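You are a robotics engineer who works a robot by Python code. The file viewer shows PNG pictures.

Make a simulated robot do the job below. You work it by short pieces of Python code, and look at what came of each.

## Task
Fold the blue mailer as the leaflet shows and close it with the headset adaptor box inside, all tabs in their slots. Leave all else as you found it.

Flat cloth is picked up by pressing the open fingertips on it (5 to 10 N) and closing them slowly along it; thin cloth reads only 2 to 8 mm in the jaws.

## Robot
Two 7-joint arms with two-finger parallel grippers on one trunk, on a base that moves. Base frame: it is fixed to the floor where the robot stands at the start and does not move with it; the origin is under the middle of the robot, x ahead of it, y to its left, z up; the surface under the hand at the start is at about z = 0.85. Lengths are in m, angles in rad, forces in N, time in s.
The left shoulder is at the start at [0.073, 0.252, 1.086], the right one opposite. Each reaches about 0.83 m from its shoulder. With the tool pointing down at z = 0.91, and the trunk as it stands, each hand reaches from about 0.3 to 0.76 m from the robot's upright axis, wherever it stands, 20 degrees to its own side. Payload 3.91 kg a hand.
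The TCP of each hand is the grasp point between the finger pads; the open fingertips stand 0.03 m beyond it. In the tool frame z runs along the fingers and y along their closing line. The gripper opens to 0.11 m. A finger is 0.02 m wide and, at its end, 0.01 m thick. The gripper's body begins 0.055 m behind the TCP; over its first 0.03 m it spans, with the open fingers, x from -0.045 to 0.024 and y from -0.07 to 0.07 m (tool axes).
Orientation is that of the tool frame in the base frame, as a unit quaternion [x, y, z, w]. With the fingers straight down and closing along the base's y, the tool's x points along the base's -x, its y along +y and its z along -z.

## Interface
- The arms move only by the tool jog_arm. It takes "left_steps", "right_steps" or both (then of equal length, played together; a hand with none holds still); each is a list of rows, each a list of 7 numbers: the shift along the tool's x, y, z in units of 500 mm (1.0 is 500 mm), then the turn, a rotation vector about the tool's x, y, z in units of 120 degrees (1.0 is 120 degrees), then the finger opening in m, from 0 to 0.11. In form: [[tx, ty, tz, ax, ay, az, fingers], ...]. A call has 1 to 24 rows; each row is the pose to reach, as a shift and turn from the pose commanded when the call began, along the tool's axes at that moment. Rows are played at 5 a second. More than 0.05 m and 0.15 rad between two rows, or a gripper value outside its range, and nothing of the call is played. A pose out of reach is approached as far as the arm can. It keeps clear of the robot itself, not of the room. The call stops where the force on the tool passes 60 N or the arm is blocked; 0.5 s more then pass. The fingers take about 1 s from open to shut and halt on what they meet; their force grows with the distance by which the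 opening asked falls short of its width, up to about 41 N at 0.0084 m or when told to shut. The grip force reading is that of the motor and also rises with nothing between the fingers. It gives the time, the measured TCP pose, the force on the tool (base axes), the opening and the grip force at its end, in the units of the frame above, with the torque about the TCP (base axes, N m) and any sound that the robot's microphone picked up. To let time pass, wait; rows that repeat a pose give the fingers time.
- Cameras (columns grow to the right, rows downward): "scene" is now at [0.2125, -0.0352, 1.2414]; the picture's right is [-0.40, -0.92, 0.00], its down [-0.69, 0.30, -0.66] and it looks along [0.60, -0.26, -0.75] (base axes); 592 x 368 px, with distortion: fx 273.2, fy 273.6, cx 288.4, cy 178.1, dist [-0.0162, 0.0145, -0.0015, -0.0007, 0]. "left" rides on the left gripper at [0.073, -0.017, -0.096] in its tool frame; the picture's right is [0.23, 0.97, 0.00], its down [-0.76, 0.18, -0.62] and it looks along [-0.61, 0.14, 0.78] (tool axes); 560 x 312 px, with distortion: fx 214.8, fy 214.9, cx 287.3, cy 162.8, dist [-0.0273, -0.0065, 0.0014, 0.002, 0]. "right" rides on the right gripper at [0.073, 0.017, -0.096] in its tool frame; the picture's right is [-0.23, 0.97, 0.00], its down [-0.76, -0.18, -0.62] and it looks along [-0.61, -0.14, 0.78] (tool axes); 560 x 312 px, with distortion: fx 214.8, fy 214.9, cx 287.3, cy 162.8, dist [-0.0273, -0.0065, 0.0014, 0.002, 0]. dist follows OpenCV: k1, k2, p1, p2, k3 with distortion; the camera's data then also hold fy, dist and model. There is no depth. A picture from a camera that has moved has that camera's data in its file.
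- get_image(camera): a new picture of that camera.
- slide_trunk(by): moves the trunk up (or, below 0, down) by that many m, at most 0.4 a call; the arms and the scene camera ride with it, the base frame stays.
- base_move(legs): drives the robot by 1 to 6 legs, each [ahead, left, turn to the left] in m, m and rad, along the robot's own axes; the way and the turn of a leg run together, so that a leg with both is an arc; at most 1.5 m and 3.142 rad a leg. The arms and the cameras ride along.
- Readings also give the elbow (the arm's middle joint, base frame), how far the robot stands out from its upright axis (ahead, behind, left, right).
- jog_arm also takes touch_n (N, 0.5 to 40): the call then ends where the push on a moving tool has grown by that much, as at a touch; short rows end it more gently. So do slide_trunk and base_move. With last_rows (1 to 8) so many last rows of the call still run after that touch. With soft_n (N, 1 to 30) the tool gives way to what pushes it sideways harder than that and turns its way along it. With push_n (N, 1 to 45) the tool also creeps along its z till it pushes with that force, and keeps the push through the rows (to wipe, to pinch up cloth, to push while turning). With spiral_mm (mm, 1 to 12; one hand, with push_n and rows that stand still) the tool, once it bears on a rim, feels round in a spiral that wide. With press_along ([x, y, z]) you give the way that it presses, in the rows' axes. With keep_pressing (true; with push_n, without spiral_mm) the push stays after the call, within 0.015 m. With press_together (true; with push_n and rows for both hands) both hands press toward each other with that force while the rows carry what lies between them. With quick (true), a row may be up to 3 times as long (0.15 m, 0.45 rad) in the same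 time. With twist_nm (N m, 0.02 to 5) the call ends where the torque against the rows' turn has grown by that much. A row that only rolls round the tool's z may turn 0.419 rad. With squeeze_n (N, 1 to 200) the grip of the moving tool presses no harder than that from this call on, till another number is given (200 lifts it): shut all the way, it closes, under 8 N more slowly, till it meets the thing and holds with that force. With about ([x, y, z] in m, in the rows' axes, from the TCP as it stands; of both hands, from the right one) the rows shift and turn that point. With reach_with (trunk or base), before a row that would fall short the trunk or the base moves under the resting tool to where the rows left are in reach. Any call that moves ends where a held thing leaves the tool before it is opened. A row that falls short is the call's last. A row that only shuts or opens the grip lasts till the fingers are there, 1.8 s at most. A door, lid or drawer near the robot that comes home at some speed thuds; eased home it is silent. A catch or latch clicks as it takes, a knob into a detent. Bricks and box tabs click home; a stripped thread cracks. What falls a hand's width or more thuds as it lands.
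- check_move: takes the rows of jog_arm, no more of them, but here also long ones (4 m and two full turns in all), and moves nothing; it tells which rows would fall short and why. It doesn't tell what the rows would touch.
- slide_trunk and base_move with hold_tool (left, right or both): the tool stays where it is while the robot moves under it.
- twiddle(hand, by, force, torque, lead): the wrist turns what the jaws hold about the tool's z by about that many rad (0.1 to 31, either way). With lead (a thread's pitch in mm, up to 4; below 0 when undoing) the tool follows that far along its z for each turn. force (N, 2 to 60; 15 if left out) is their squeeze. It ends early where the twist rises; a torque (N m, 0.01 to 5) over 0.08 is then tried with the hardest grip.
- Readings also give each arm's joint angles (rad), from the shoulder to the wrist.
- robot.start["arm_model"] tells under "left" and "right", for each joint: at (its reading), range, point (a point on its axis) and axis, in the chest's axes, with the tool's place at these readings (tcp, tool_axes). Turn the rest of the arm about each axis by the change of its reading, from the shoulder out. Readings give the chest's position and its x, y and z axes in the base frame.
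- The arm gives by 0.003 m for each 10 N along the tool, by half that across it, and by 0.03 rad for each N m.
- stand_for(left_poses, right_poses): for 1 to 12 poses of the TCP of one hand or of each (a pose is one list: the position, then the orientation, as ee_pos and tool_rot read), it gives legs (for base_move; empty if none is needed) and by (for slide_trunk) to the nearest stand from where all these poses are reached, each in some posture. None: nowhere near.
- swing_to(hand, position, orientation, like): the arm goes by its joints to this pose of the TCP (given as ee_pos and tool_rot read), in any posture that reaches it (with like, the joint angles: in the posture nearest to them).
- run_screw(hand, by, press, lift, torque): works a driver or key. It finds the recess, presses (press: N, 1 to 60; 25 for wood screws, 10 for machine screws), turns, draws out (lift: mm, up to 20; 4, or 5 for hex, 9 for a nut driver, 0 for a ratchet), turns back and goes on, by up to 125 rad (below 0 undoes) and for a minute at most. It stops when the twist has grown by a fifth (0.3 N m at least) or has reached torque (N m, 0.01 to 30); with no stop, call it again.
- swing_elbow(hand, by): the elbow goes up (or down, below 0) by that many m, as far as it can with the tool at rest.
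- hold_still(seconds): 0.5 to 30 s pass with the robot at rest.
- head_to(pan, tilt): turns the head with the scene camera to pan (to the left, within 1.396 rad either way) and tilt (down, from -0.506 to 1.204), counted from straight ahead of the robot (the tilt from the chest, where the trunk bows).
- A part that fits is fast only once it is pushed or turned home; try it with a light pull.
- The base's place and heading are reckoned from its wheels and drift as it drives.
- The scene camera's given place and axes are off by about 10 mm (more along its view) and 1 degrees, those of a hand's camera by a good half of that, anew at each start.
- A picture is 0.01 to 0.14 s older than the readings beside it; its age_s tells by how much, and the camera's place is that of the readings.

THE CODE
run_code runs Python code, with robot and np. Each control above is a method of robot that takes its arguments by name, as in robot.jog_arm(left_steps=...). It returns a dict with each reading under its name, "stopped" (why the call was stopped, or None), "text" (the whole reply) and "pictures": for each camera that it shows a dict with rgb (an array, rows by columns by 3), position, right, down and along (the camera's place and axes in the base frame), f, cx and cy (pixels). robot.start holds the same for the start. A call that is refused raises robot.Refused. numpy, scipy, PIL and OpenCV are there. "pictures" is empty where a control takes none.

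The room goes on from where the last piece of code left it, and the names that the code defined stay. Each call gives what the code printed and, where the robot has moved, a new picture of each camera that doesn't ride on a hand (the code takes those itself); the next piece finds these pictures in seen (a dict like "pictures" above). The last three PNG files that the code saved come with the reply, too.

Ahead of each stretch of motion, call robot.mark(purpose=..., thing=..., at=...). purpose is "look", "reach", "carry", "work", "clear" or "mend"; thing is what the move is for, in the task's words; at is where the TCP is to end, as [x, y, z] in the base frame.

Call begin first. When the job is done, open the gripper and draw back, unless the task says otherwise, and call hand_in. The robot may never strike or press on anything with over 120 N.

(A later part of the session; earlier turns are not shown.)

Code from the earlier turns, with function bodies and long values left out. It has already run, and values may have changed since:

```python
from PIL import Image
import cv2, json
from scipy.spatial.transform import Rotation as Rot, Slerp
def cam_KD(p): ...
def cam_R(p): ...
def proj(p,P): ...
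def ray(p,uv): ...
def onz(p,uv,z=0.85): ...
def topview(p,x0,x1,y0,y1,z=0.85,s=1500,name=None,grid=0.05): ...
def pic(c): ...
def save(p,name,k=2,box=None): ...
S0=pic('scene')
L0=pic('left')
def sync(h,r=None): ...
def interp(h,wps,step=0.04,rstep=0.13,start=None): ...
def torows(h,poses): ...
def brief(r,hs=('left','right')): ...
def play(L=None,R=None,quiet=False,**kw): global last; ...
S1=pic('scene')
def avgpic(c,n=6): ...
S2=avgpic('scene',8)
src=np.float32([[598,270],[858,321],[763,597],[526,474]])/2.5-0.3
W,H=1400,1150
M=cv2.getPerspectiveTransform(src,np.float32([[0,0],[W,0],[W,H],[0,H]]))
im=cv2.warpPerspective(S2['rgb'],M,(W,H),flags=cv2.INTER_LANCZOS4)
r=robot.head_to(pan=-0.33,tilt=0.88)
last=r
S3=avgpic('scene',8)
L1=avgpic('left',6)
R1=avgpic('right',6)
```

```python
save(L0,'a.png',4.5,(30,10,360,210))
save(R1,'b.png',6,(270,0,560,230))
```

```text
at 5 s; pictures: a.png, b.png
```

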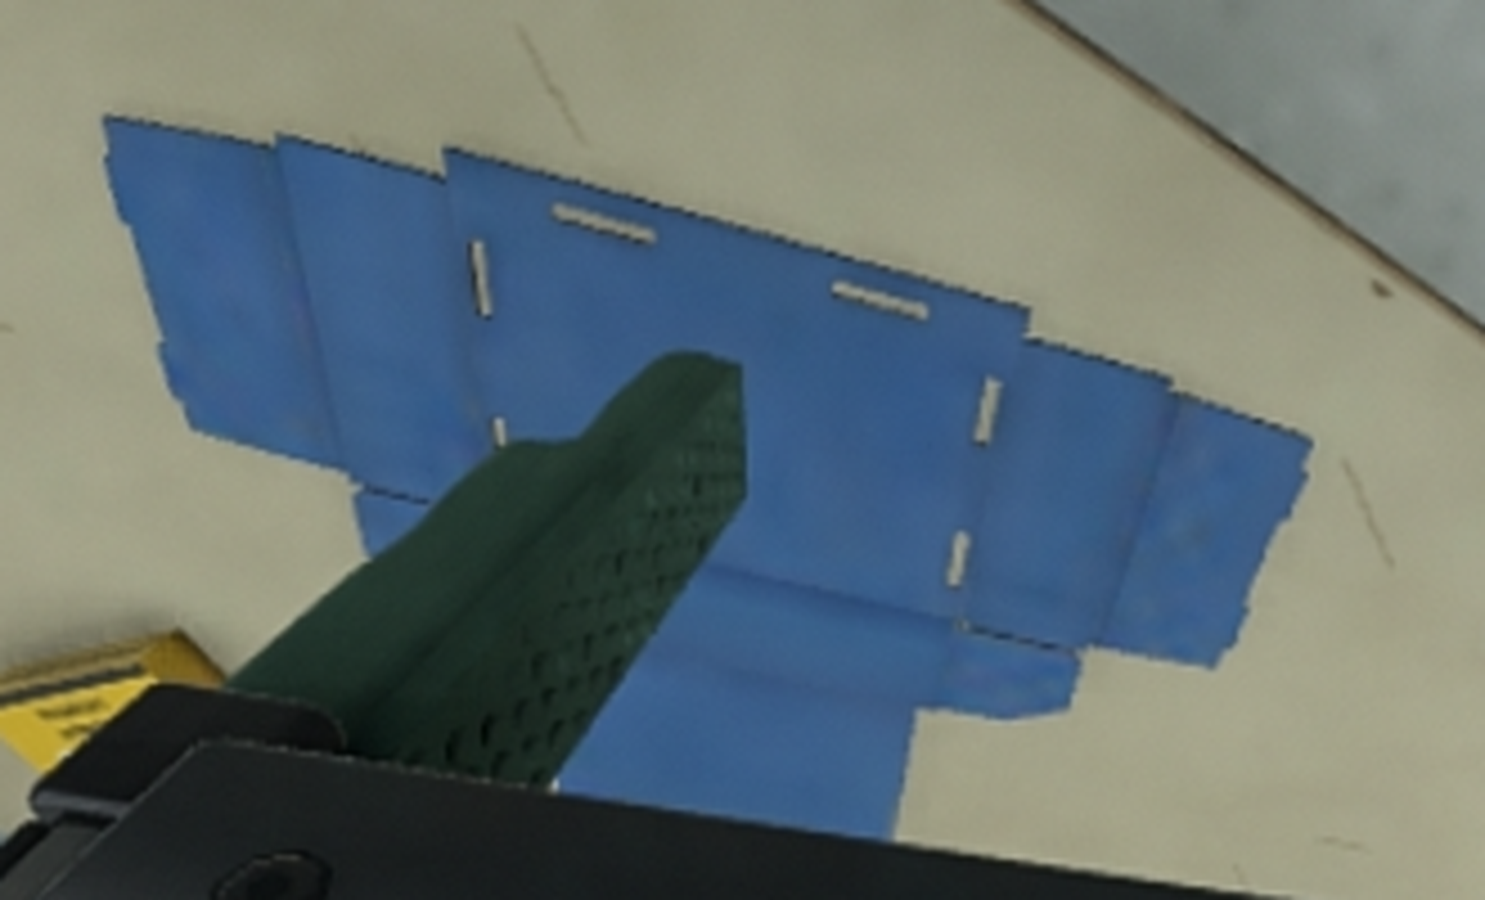

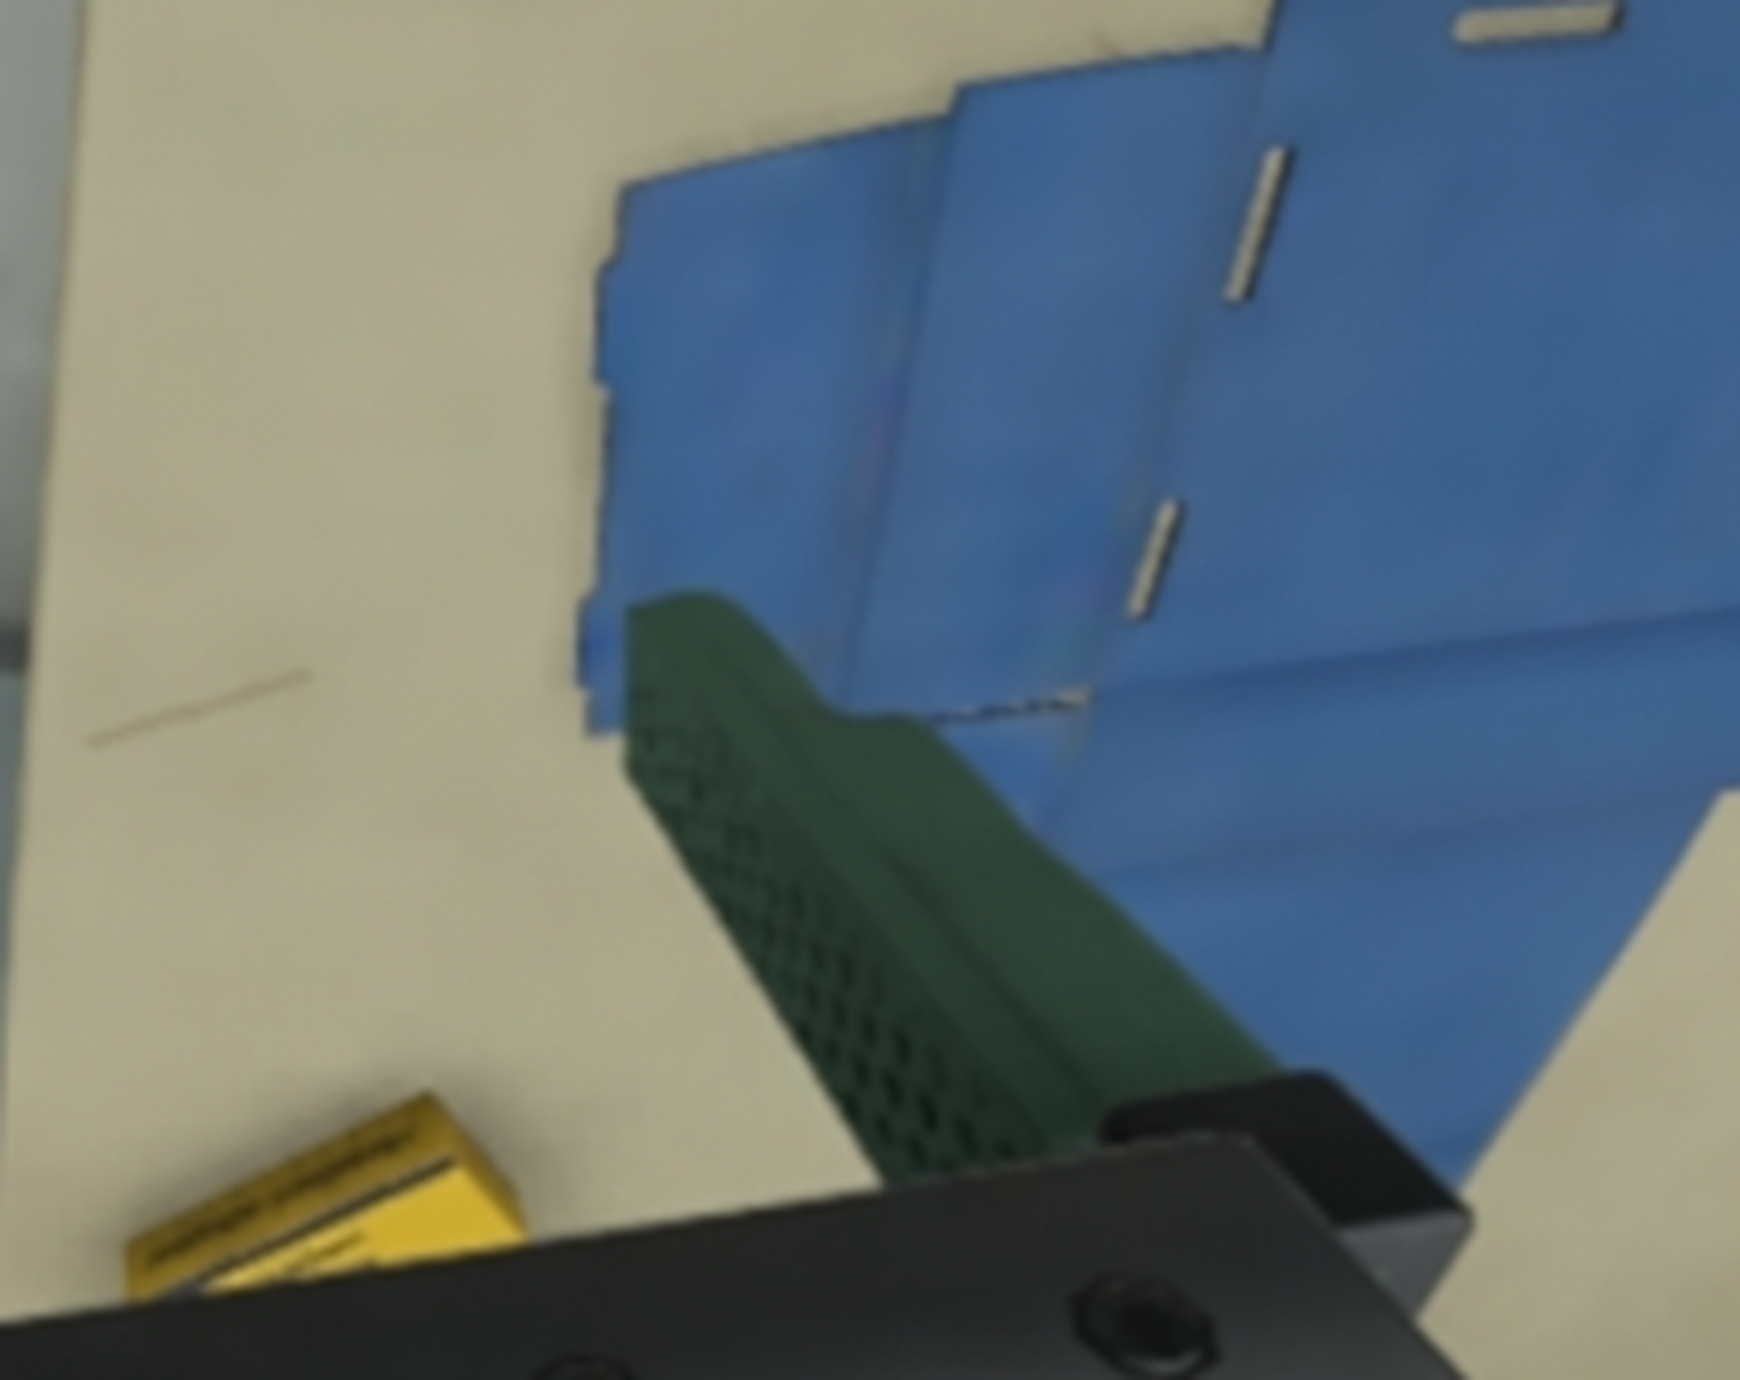

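```python
from scipy.optimize import least_squares
def unz(d,k,b): return {n:(np.array(v,float)+0.5)/k-0.5+np.array(b) for n,v in d.items()}
OBS=[]
OBS.append(('scene',S3,unz(dict(AL=(519,867),AR=(1080,735),FL=(664,802),FR=(931,740),LF=(520,751),LB=(487,597),RF=(1013,642),RB=(944,505),WLf=(341,881),ILf=(147,902),ILb=(147,611),WRf=(1211,677),IRf=(1347,625),IRb=(1197,406),TL=(415,174),TR=(745,124),NL=(467,432),NR=(859,359),GL=(455,537),GR=(932,443),ELa=(302,494),ELb=(357,461),sF1=(975,798),sF2=(1062,863),sR1=(1362,427),sR2=(1460,388),sL1=(103,903),sB1=(1150,231)),5,(150,80))))
OBS.append(('left',L0,unz(dict(AL=(1029,309),AR=(444,148),FL=(880,300),FR=(604,223),LF=(988,410),LB=(958,559),RF=(480,278),WLf=(1171,379),ILf=(1313,440),ILb=(1215,668),WRf=(276,134),IRf=(104,117),IRb=(190,428),NL=(917,709),GL=(962,626),ELa=(1070,707),ELb=(1008,719),sF1=(582,142),sF2=(519,27),sL1=(1343,457),sB1=(178,629)),4.5,(30,10))))
OBS.append(('left',L1,unz(dict(AL=(303,110),FL=(110,125),LF=(312,296),LB=(390,566),WLf=(558,215),ILf=(836,320),NL=(469,835),GL=(452,683),TL=(145,1123),sL1=(905,354)),6,(0,0))))
OBS.append(('right',R1,unz(dict(FR=(1538,22),RF=(1258,224),RB=(1155,559),WRf=(958,86),IRf=(622,186),IRb=(588,737),GR=(1080,698),NL=(1722,791),sR1=(312,675),sR2=(88,744),sB1=(430,1093)),6,(270,0))))
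OBS.append(('scene',S2,unz(dict(TL=(1074,686),TR=(1305,753),NL=(1069,853),ELb=(1003,836),ELa=(963,840),ILb=(868,855)),2.5,(0,0))))
def corr(p,e):
    q=dict(p); Rc=cam_R(p)
    q['position']=p['position']+e[:3]@Rc
    Rn=Rot.from_rotvec(e[3:]).as_matrix()@Rc
    q['right'],q['down'],q['along']=Rn
    return q
def bundle(OBS,zt=None,extra=None):
    names=sorted({n for o in OBS for n in o[2]})
    P0=[]
    for n in names:
        o=[o for o in OBS if n in o[2]][0]; P0.append(onz(o[1],o[2][n])[0])
    cams=['scene','left','right']
    sig={'scene':np.array([.006,.006,.01,.012,.012,.012]),'left':np.array([.004,.004,.005,.007,.007,.007])}; sig['right']=sig['left']
    def f(x):
        E={c:x[6*i:6*i+6] for i,c in enumerate(cams)}; z=x[18]; P=dict(zip(names,x[19:].reshape(-1,3)))
        res=[E[c]/sig[c] for c in cams]
        for c,p,d in OBS:
            q=corr(p,E[c]); ks=list(d)
            res.append(((proj(q,[P[k] for k in ks])-np.array([d[k] for k in ks]))/0.5).ravel())
        res.append([(P[n][2]-z)/0.0003 for n in names if n[0]=='s'])
        res.append([(P[n][2]-z-0.0015)/0.0007 for n in names if n in('AL','AR','FL','FR','LF','LB','RF','RB')])
        res.append([(P[n][2]-z)/0.1 for n in names])
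        res.append([(z-(zt or 0.85))/(0.0005 if zt else 0.01)])
        if extra: res.append(extra(E,z,P))
        return np.concatenate(res)
    s=least_squares(f,np.r_[np.zeros(18),0.85,np.ravel(P0)],loss='soft_l1',f_scale=2,x_scale=0.01)
    x=s.x; E={c:x[6*i:6*i+6] for i,c in enumerate(cams)}; P=dict(zip(names,x[19:].reshape(-1,3)))
    print('cost',s.cost,'ztable',x[18])
    for c,p,d in OBS:
        ks=list(d); e=proj(corr(p,E[c]),[P[k] for k in ks])-np.array([d[k] for k in ks]); print(c,'rms',np.sqrt((e**2).mean()).round(2),[(k,v.round(1)) for k,v in zip(ks,e) if np.abs(v).max()>0.9])
    return E,x[18],P
E,ZT,PT=bundle(OBS)
for c in E: print(c,E[c].round(4))
for n in PT: print(n,PT[n].round(4),round((PT[n][2]-ZT)*1000,1))
```

```text
cost 101.04335611477623 ztable 0.8543908459141096
scene rms 1.03 [('TL', array([-7.5,  0.5]))]
left rms 0.18 []
left rms 1.26 [('TL', array([0.1, 5.5]))]
right rms 0.1 []
scene rms 2.12 [('TL', array([2.1, 6.5])), ('NL', array([-2.4, -0.9]))]
scene [-0.0017  0.0011 -0.0056 -0.0322  0.0014  0.0106]
left [ 0.0053  0.0043  0.0016  0.0049  0.0021 -0.0053]
right [ 0.0001 -0.0008 -0.0048 -0.002   0.0046 -0.0025]
AL [ 0.4061 -0.0366  0.8558] 1.4
AR [ 0.3943 -0.2235  0.8559] 1.5
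ELa [0.5501 0.0037 0.8866] 32.2
ELb [ 0.5608 -0.0189  0.8876] 33.2
FL [ 0.4135 -0.086   0.8562] 1.8
FR [ 0.408  -0.1759  0.8557] 1.3
GL [ 0.5409 -0.0454  0.8574] 3.1
GR [ 0.53   -0.2331  0.8557] 1.3
ILb [0.5189 0.0578 0.8837] 29.3
ILf [0.43   0.0722 0.8553] 0.9
IRb [ 0.5146 -0.343   0.8561] 1.7
IRf [ 0.404  -0.3353  0.8553] 0.9
LB [ 0.5099 -0.0507  0.8563] 1.9
LF [ 0.4451 -0.0465  0.8563] 1.9
NL [ 0.5928 -0.0615  0.8552] 0.8
NR [ 0.5848 -0.2254  0.8544] -0.0
RB [ 0.4989 -0.2239  0.8557] 1.4
RF [ 0.4343 -0.2196  0.8558] 1.4
TL [ 0.5947 -0.0464  0.9782] 123.8
TR [ 0.7212 -0.2229  0.8818] 27.4
WLf [0.4189 0.0158 0.8558] 1.4
WRf [ 0.4005 -0.2779  0.8551] 0.7
sB1 [ 0.621  -0.387   0.8544] 0.0
sF1 [ 0.3846 -0.1807  0.8544] -0.0
sF2 [ 0.356  -0.196   0.8544] -0.0
sL1 [0.4346 0.0856 0.8543] -0.1
sR1 [ 0.4857 -0.4023  0.8544] -0.0
sR2 [ 0.4911 -0.4548  0.8544] -0.0
at 5 s; pictures: none, as the robot has not moved
```

```python
OBS[2][2]['TR']=OBS[2][2].pop('TL')
E,ZT,PT=bundle(OBS)
for c in E: print(c,E[c].round(4))
for n in PT: print(n,PT[n].round(4),round((PT[n][2]-ZT)*1000,1))
```

```text
cost 17.12773180146849 ztable 0.8516762989289609
scene rms 0.22 []
left rms 0.17 []
left rms 0.19 []
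right rms 0.11 []
scene rms 0.21 []
scene [-0.0013 -0.0047  0.0004 -0.0264  0.0037  0.0103]
left [ 0.0012  0.0058  0.0058  0.0094 -0.0018 -0.0064]
right [ 0.0002  0.0006  0.0017  0.002   0.0027 -0.0049]
AL [ 0.4123 -0.0379  0.8529] 1.2
AR [ 0.4004 -0.225   0.8531] 1.5
ELa [0.5755 0.0042 0.8627] 11.1
ELb [ 0.5873 -0.0198  0.8632] 11.6
FL [ 0.4198 -0.0874  0.8532] 1.6
FR [ 0.4142 -0.1773  0.8531] 1.4
GL [ 0.5471 -0.0466  0.8548] 3.1
GR [ 0.5359 -0.2341  0.8531] 1.5
ILb [0.5402 0.0613 0.8625] 10.8
ILf [0.4359 0.071  0.8532] 1.5
IRb [ 0.5205 -0.3438  0.8534] 1.7
IRf [ 0.4101 -0.3362  0.8526] 0.9
LB [ 0.5161 -0.052   0.8536] 1.9
LF [ 0.4513 -0.0479  0.8535] 1.8
NL [ 0.5995 -0.0621  0.853 ] 1.3
NR [ 0.5902 -0.2262  0.8517] -0.0
RB [ 0.5049 -0.2249  0.8531] 1.4
RF [ 0.4404 -0.2208  0.8532] 1.5
TL [ 0.7641 -0.0735  0.8588] 7.1
TR [ 0.7616 -0.2378  0.8531] 1.4
WLf [0.425  0.0145 0.8532] 1.5
WRf [ 0.4066 -0.279   0.8525] 0.8
sB1 [ 0.6268 -0.3877  0.8517] -0.0
sF1 [ 0.3908 -0.1822  0.8517] -0.0
sF2 [ 0.3622 -0.1976  0.8517] -0.0
sL1 [0.4407 0.0843 0.8517] -0.0
sR1 [ 0.4915 -0.4028  0.8517] -0.0
sR2 [ 0.4968 -0.4551  0.8517] -0.0
at 5 s; pictures: none, as the robot has not moved
```

```python
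OBS=OBS[:4]
E,ZT,PT=bundle(OBS)
for c in E: print(c,E[c].round(4))
for n in PT: print(n,PT[n].round(4),round((PT[n][2]-ZT)*1000,1))
def toolpts(h,r,pts): return np.array(r[h+'_ee_pos'])+Rot.from_quat(r[h+'_tool_rot']).apply(pts)
def overlay(p,name,k,box,pts=None,lines=None,col=(255,0,0)):
    im=np.array(Image.fromarray(p['rgb']).crop(box).resize((int((box[2]-box[0])*k),int((box[3]-box[1])*k)),Image.LANCZOS))
    f=lambda P:((proj(p,P)-np.array(box[:2])+0.5)*k-0.5)
    if pts is not None:
        for u in f(pts):
            if abs(u).max()<5000: cv2.circle(im,tuple(int(round(a)) for a in u),3,col,-1)
    for l in lines or []:
        l=np.array(l); ll=np.concatenate([np.linspace(a,b,8) for a,b in zip(l[:-1],l[1:])])
        u=f(ll)
        if np.abs(u).max()<8000: cv2.polylines(im,[np.round(u*8).astype(np.int32)],False,col,1,cv2.LINE_AA,3)
    if name: Image.fromarray(im).save(name)
    return im
def fing(g):
    L=[]
    for s in (1,-1):
        L.append([[-.01,s*g/2,-0.02],[-.01,s*g/2,.03],[.01,s*g/2,.03],[.01,s*g/2,-0.02]])
        L.append([[-.01,s*g/2,.03],[-.01,s*(g/2+.01),.03],[.01,s*(g/2+.01),.03],[.01,s*g/2,.03]])
    return L
overlay(corr(L1,E['left']),'a.png',5,(120,70,440,220),lines=[toolpts('left',last,l) for l in fing(0.1102)])
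overlay(corr(R1,E['right']),'b.png',5,(120,70,440,220),lines=[toolpts('right',last,l) for l in fing(0.1102)])
overlay(corr(S3,E['scene']),'c.png',8,(450,30,592,150),lines=[toolpts('right',last,l) for l in fing(0.1102)])
```

```text
cost 12.495344144118626 ztable 0.8513672706294981
scene rms 0.19 []
left rms 0.19 []
left rms 0.19 []
right rms 0.11 []
scene [ 0.0012 -0.0032 -0.0026 -0.0198  0.0022  0.0121]
left [ 0.0012  0.0026  0.0029  0.0034 -0.0021 -0.0074]
right [-0.0018 -0.0036 -0.0009 -0.0015  0.0025 -0.0035]
AL [ 0.406  -0.0393  0.8527] 1.3
AR [ 0.3941 -0.2264  0.8528] 1.5
ELa [0.5517 0.001  0.8817] 30.4
ELb [ 0.5759 -0.0211  0.8671] 15.7
FL [ 0.4135 -0.0887  0.853 ] 1.6
FR [ 0.4077 -0.1785  0.8529] 1.5
GL [ 0.5407 -0.0479  0.8539] 2.5
GR [ 0.5292 -0.2352  0.8526] 1.2
ILb [0.5357 0.0606 0.8589] 7.6
ILf [0.4297 0.0697 0.8528] 1.5
IRb [ 0.5138 -0.3447  0.853 ] 1.6
IRf [ 0.4037 -0.3373  0.8527] 1.3
LB [ 0.5096 -0.0532  0.8532] 1.8
LF [ 0.4449 -0.0492  0.8532] 1.8
NL [ 0.5927 -0.063   0.8519] 0.5
NR [ 0.583  -0.227   0.8514] 0.0
RB [ 0.4982 -0.2261  0.8527] 1.4
RF [ 0.4339 -0.2221  0.8529] 1.5
TL [ 0.7652 -0.0755  0.8514] -0.0
TR [ 0.7545 -0.2384  0.8515] 0.1
WLf [0.4187 0.0132 0.8529] 1.6
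WRf [ 0.4002 -0.2802  0.8525] 1.1
sB1 [ 0.6195 -0.3881  0.8513] -0.0
sF1 [ 0.3845 -0.1836  0.8514] -0.0
sF2 [ 0.3559 -0.1991  0.8514] -0.0
sL1 [0.4344 0.083  0.8513] -0.0
sR1 [ 0.485  -0.4037  0.8514] 0.0
sR2 [ 0.4903 -0.4558  0.8514] -0.0
at 5 s; pictures: a.png, b.png, c.png
```

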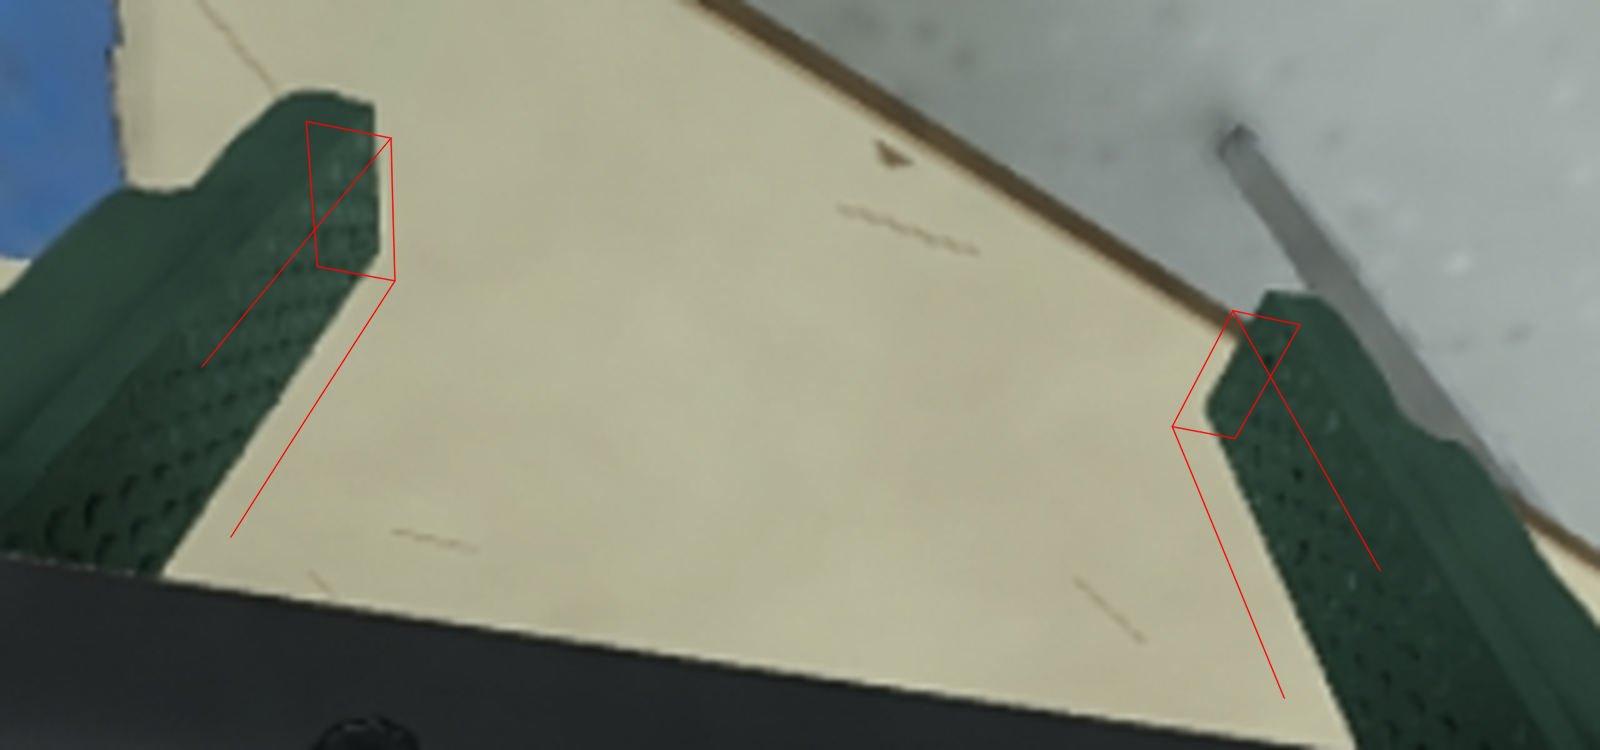

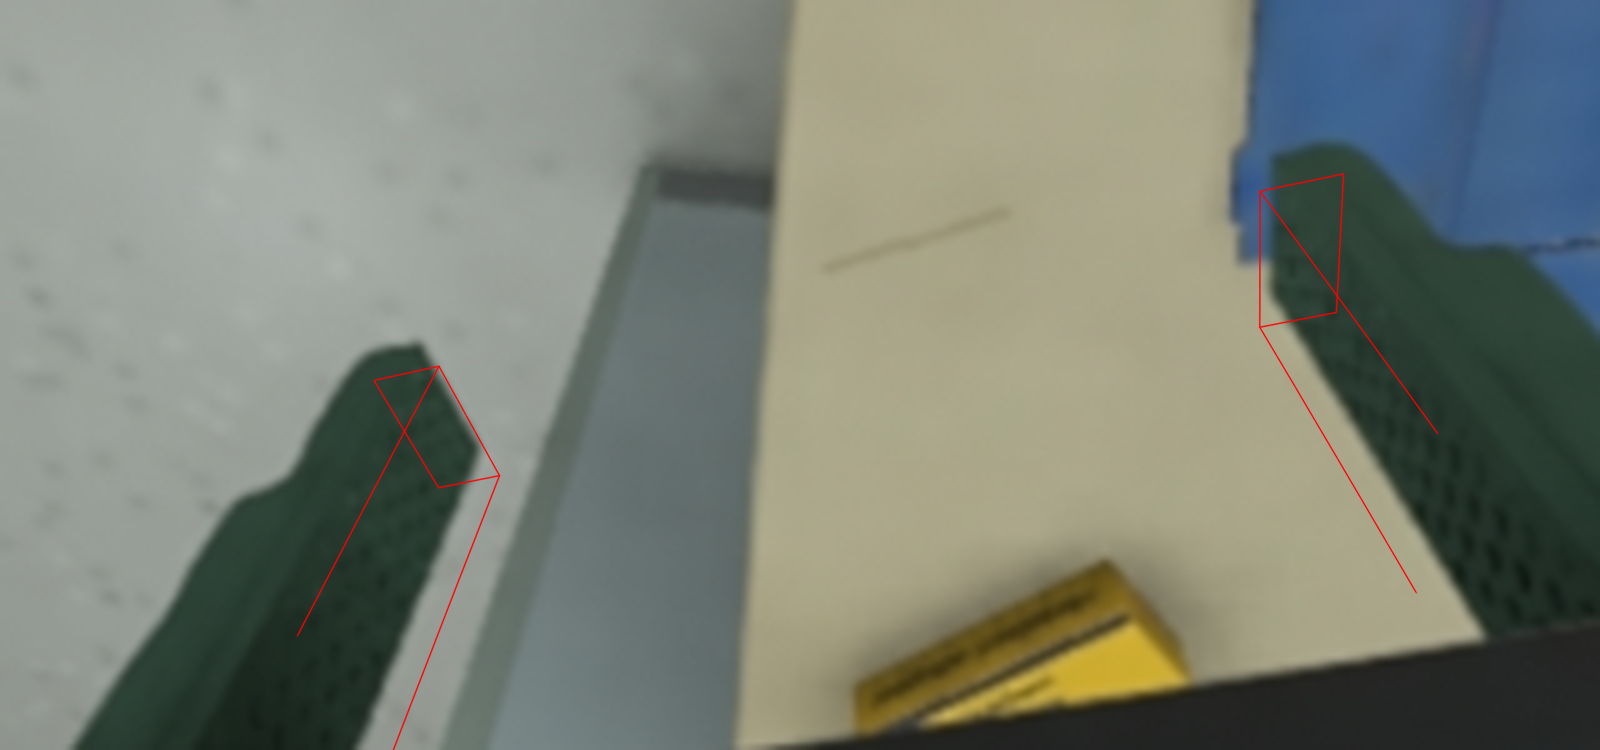

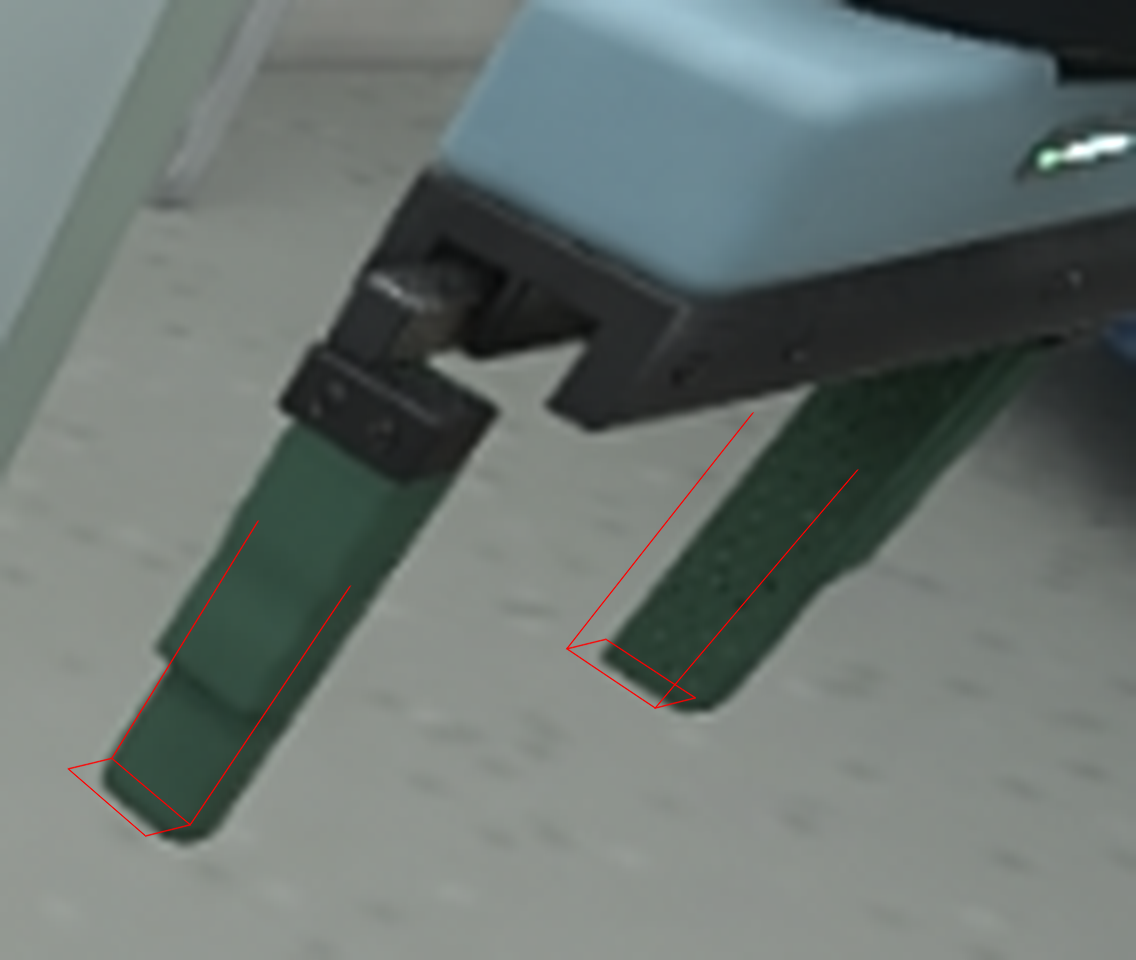

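```python
st=robot.start
im1=overlay(corr(S0,E['scene']),None,8,(40,200,130,280),lines=[toolpts('left',st,l) for l in fing(0.1102)])
im2=overlay(corr(S0,E['scene']),None,8,(210,140,300,220),lines=[toolpts('left',st,l) for l in fing(0.1102)])
Image.fromarray(np.hstack([im1,im2])).save('a.png')
overlay(corr(S2,E['scene']),'b.png',8,(80,200,260,330),lines=[toolpts('left',last,l) for l in fing(0.1102)])
```

```text
at 5 s; pictures: a.png, b.png
```

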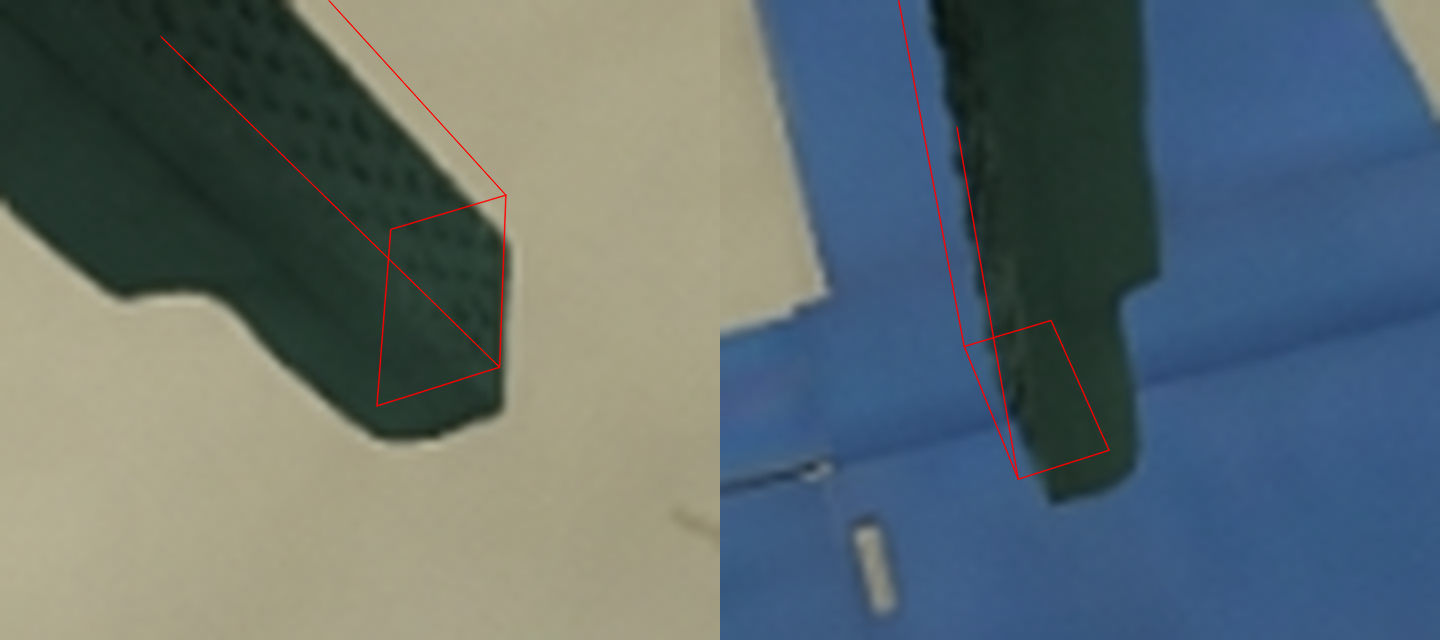

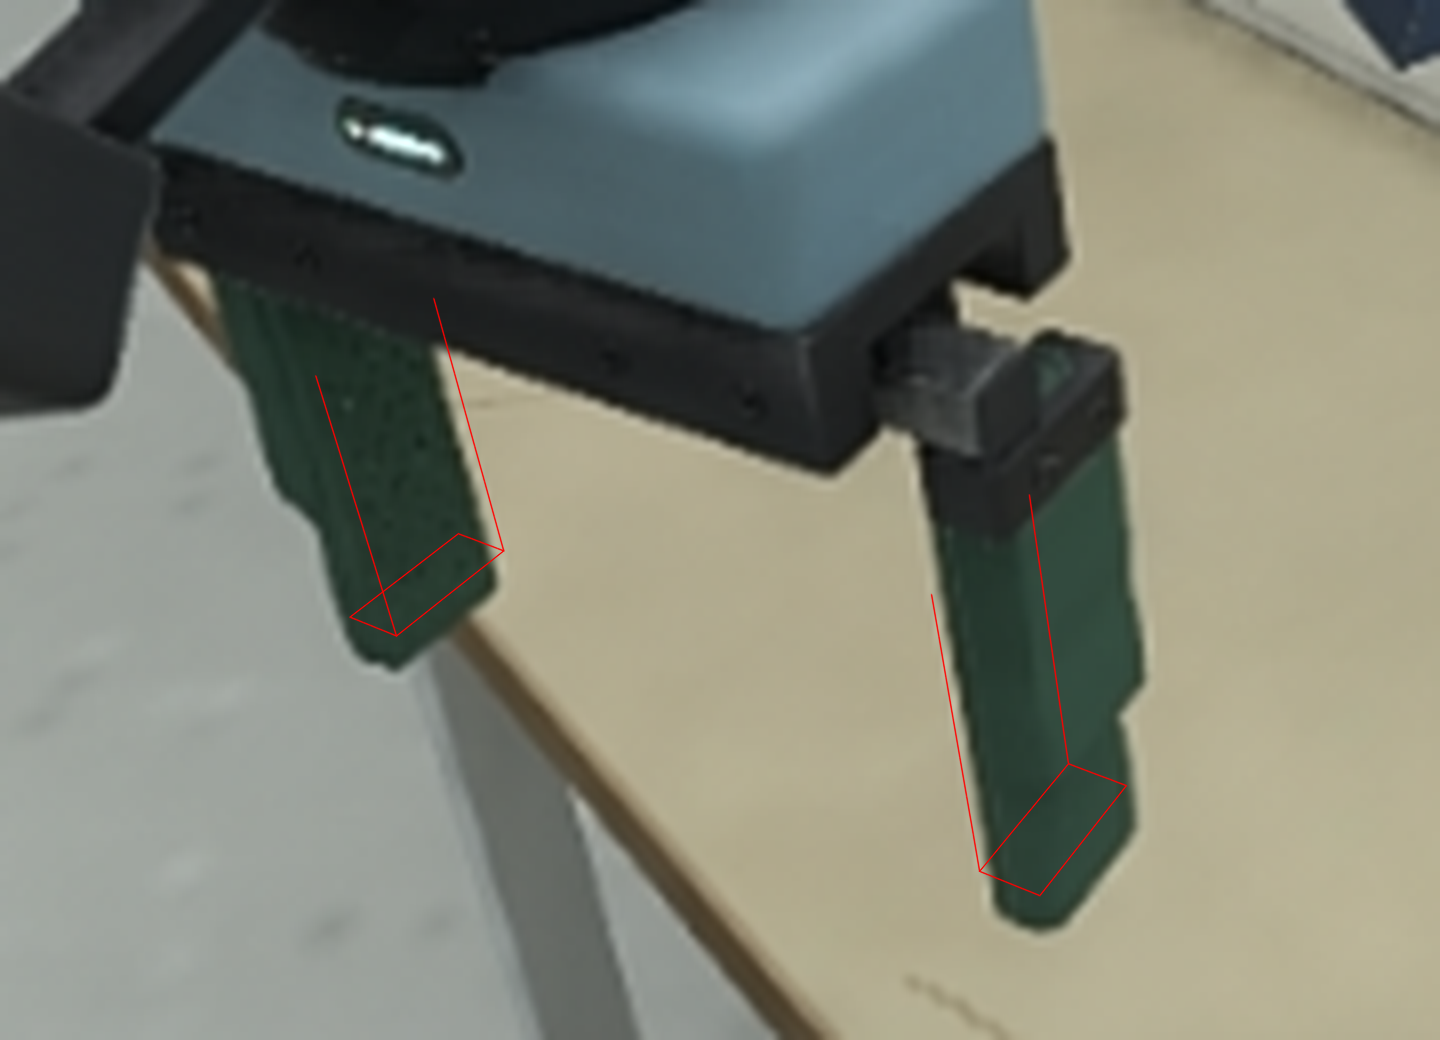

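```python
def uz(u,k,b): return (np.array(u,float)+0.5)/k-0.5+np.array(b)
lastA=dict(last)
FOBS=[] # cam, picture, hand, reading, (sx,sy), uv
for (sx,sy),u in {(1,-1):(373,103),(-1,-1):(379,250),(1,1):(1268,291),(-1,1):(1205,408)}.items(): FOBS.append(('left',L1,'left',lastA,sx,sy,uz(u,5,(120,70))))
for (sx,sy),u in {(1,-1):(421,343),(-1,-1):(478,452),(1,1):(1272,157),(-1,1):(1272,294)}.items(): FOBS.append(('right',R1,'right',lastA,sx,sy,uz(u,5,(120,70))))
FOBS.append(('scene',S3,'right',lastA,-1,-1,uz((600,657),8,(450,30))))
FOBS.append(('scene',S0,'left',st,-1,1,uz((510,243),8,(40,200))))
FOBS.append(('scene',S0,'left',st,1,1,uz((503,411),8,(40,200))))
FOBS.append(('scene',S0,'left',st,1,-1,uz((1051-720,503),8,(210,140))))
FOBS.append(('scene',S2,'left',lastA,1,1,uz((395,670),8,(80,200))))
FOBS.append(('scene',S2,'left',lastA,-1,1,uz((498,586),8,(80,200))))
for o in OBS:
    for n in ('ELa','ELb'): o[2].pop(n,None)
def bundle2(OBS,FOBS,zt=None,verbose=True,flat=()):
    names=sorted({n for o in OBS for n in o[2]})
    P0=[onz(*[(o[1],o[2][n]) for o in OBS if n in o[2]][0])[0] for n in names]
    cams=['scene','left','right']
    sig={'scene':np.array([.006,.006,.01,.012,.012,.012]),'left':np.array([.004,.004,.005,.007,.007,.007])}; sig['right']=sig['left']
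    def fres(E,t): return np.array([proj(corr(p,E[c]),toolpts(h,r,[sx*t[0],sy*(r[h+'_opening']/2+t[1]),t[2]]))[0]-u for c,p,h,r,sx,sy,u in FOBS])
    def f(x):
        E={c:x[6*i:6*i+6] for i,c in enumerate(cams)}; z=x[18]; t=x[19:22]; P=dict(zip(names,x[22:].reshape(-1,3)))
        res=[E[c]/sig[c] for c in cams]
        for c,p,d in OBS:
            ks=list(d); res.append(((proj(corr(p,E[c]),[P[k] for k in ks])-np.array([d[k] for k in ks]))/0.4).ravel())
        res.append([(P[n][2]-z)/0.0003 for n in names if n[0]=='s'])
        res.append([(P[n][2]-z-0.0015)/0.0007 for n in names if n in('AL','AR','FL','FR','LF','LB','RF','RB')+tuple(flat)])
        res.append([(P[n][2]-z)/0.1 for n in names])
        res.append([(z-(zt or 0.85))/(0.0005 if zt else 0.01)])
        res.append(fres(E,t).ravel()/0.6); res.append((t-[0.01,0,0.03])/[0.001,0.001,0.003])
        return np.concatenate(res)
    s=least_squares(f,np.r_[np.zeros(18),0.85,0.01,0,0.03,np.ravel(P0)],loss='soft_l1',f_scale=2,x_scale=0.01)
    x=s.x; E={c:x[6*i:6*i+6] for i,c in enumerate(cams)}; P=dict(zip(names,x[22:].reshape(-1,3)))
    print('cost',s.cost,'ztable',x[18],'tip',x[19:22]); print(fres(E,x[19:22]).round(1).tolist())
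    for c,p,d in OBS:
        ks=list(d); e=proj(corr(p,E[c]),[P[k] for k in ks])-np.array([d[k] for k in ks]); print(c,'rms',np.sqrt((e**2).mean()).round(2),[(k,v.round(1)) for k,v in zip(ks,e) if np.abs(v).max()>0.9])
    for c in E: print(c,E[c].round(4))
    return E,x[18],P
E,ZT,PT=bundle2(OBS,FOBS,flat=('TL','TR','ILb','NR'))
vv=PT['AL']-PT['AR']+PT['ILf']-PT['IRf']; ang=np.arctan2(-vv[0],vv[1]); print('yaw',np.degrees(ang))
RB_=Rot.from_euler('z',ang); O=(PT['GL']+PT['GR'])/2; O[2]=ZT
for n in PT: print(n,PT[n].round(4),(RB_.inv().apply(PT[n]-O)*1000).round(1))
```

```text
cost 29.233481330320412 ztable 0.8470008574642858 tip [9.44404339e-03 9.06440735e-05 3.03888318e-02]
[[0.1, 0.3], [0.0, -0.1], [-0.9, -0.3], [-0.8, -0.4], [-0.4, 0.0], [0.4, -0.0], [0.1, -0.0], [-0.1, -0.1], [0.3, 0.3], [-1.0, -0.4], [-0.7, 0.0], [0.2, 0.3], [-0.1, -0.2], [-0.1, -0.2]]
scene rms 0.23 []
left rms 0.21 []
left rms 0.17 []
right rms 0.11 []
scene [-0.0051 -0.0059  0.0039 -0.019  -0.0048  0.0129]
left [ 0.      0.0039  0.0108  0.0068 -0.0007 -0.0072]
right [-0.0008 -0.001   0.0051  0.      0.0047 -0.0043]
yaw -3.657230427253593
AL [ 0.413  -0.0387  0.8483] [-135.3   94.4    1.3]
AR [ 0.4011 -0.226   0.8484] [-135.3  -93.3    1.4]
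FL [ 0.4204 -0.0882  0.8487] [-124.8   45.5    1.7]
FR [ 0.4147 -0.1783  0.8484] [-124.7  -44.8    1.4]
GL [ 0.5475 -0.0477  0.8498] [-0.5 94.   2.8]
GR [ 0.5365 -0.2354  0.8481] [  0.5 -94.    1.1]
ILb [0.5476 0.0623 0.8485] [ -7.4 203.8   1.5]
ILf [0.4366 0.0701 0.8487] [-118.7  204.5    1.7]
IRb [ 0.5211 -0.3453  0.8483] [  -7.9 -204.7    1.3]
IRf [ 0.4105 -0.3376  0.8478] [-118.7 -204.     0.8]
LB [ 0.5164 -0.0529  0.849 ] [-31.2  86.8   2. ]
LF [ 0.4518 -0.0487  0.849 ] [-96.   86.9   2. ]
NL [ 0.6    -0.0631  0.8476] [52.8 82.   0.6]
NR [ 0.5887 -0.2265  0.8485] [ 52.  -81.8   1.5]
RB [ 0.5054 -0.2262  0.8483] [-31.1 -86.8   1.3]
RF [ 0.4409 -0.222   0.8484] [-95.8 -86.7   1.4]
TL [ 0.7696 -0.0757  0.8485] [222.9  80.3   1.5]
TR [ 0.7606 -0.2382  0.8483] [224.3 -82.5   1.3]
WLf [0.4256 0.0137 0.8488] [-126.1  147.5    1.8]
WRf [ 0.407  -0.2802  0.8477] [-125.9 -147.     0.7]
sB1 [ 0.6271 -0.3892  0.8469] [ 1.007e+02 -2.417e+02 -1.000e-01]
sF1 [ 0.3914 -0.1831  0.847 ] [-147.6  -51.1   -0. ]
sF2 [ 0.3629 -0.1986  0.847 ] [-175.1  -68.3   -0. ]
sL1 [0.4414 0.0834 0.847 ] [-114.7  218.1   -0. ]
sR1 [ 0.4918 -0.4047  0.847 ] [ -33.3 -265.8    0. ]
sR2 [ 0.4971 -0.4572  0.847 ] [ -24.7 -317.9    0. ]
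at 5 s; pictures: none, as the robot has not moved
```

```python
def C(p,c): return corr(p,E[c])
def B(u,v,w=0.): return O+RB_.apply([u,v,w])
def toB(P): return RB_.inv().apply(np.array(P)-O)
def btop(p,u0,u1,v0,v1,w=0.0015,s=3500,name=None,grid=0.02,gain=1):
    us=np.arange(u1,u0,-1/s); vs=np.arange(v1,v0,-1/s)
    U,V=np.meshgrid(us,vs,indexing='ij')
    uv=proj(p,O+RB_.apply(np.c_[U.ravel(),V.ravel(),np.full(U.size,w)])).reshape(*U.shape,2).astype(np.float32)
    im=cv2.remap(p['rgb'],uv[...,0],uv[...,1],cv2.INTER_CUBIC).copy()
    if gain!=1: im=np.clip((im.astype(float)-np.array([62,98,148]))*gain+128,0,255).astype(np.uint8)
    for x in np.arange(np.ceil(u0/grid)*grid,u1,grid):
        r=int((u1-x)*s); cv2.line(im,(0,r),(12,r),(255,0,0),1); cv2.putText(im,f'{x*1000:.0f}',(14,r+4),0,0.4,(255,0,0),1)
    for y in np.arange(np.ceil(v0/grid)*grid,v1,grid):
        c=int((v1-y)*s); cv2.line(im,(c,0),(c,12),(255,0,0),1); cv2.putText(im,f'{y*1000:.0f}',(c-12,24),0,0.4,(255,0,0),1)
    if name: Image.fromarray(im).save(name)
    return im
btop(C(S3,'scene'),-0.15,0.24,-0.22,0.22,s=3000,name='a.png',gain=3)
btop(C(R1,'right'),-0.14,0.07,-0.22,-0.04,s=6000,name='b.png',grid=0.01,gain=3)
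bx=unz(dict(bn=(1150,231),bl=(1058,176),tl=(1064,146),tn=(1160,186),tf=(1203,49),tr=(1296,92),br=(1288,124)),5,(150,80))
for n in bx: print(n,onz(C(S3,'scene'),bx[n],ZT if n[0]=='b' else ZT+0.025).round(4))
save(S3,'c.png',14,(350,80,420,135))
```

```text
bn [[ 0.6271 -0.3886  0.847 ]]
bl [[ 0.6773 -0.3681  0.847 ]]
tl [[ 0.6679 -0.3601  0.872 ]]
tn [[ 0.628  -0.3867  0.872 ]]
tf [[ 0.72   -0.4673  0.872 ]]
tr [[ 0.6732 -0.4897  0.872 ]]
br [[ 0.6806 -0.5003  0.847 ]]
at 5 s; pictures: a.png, b.png, c.png
```

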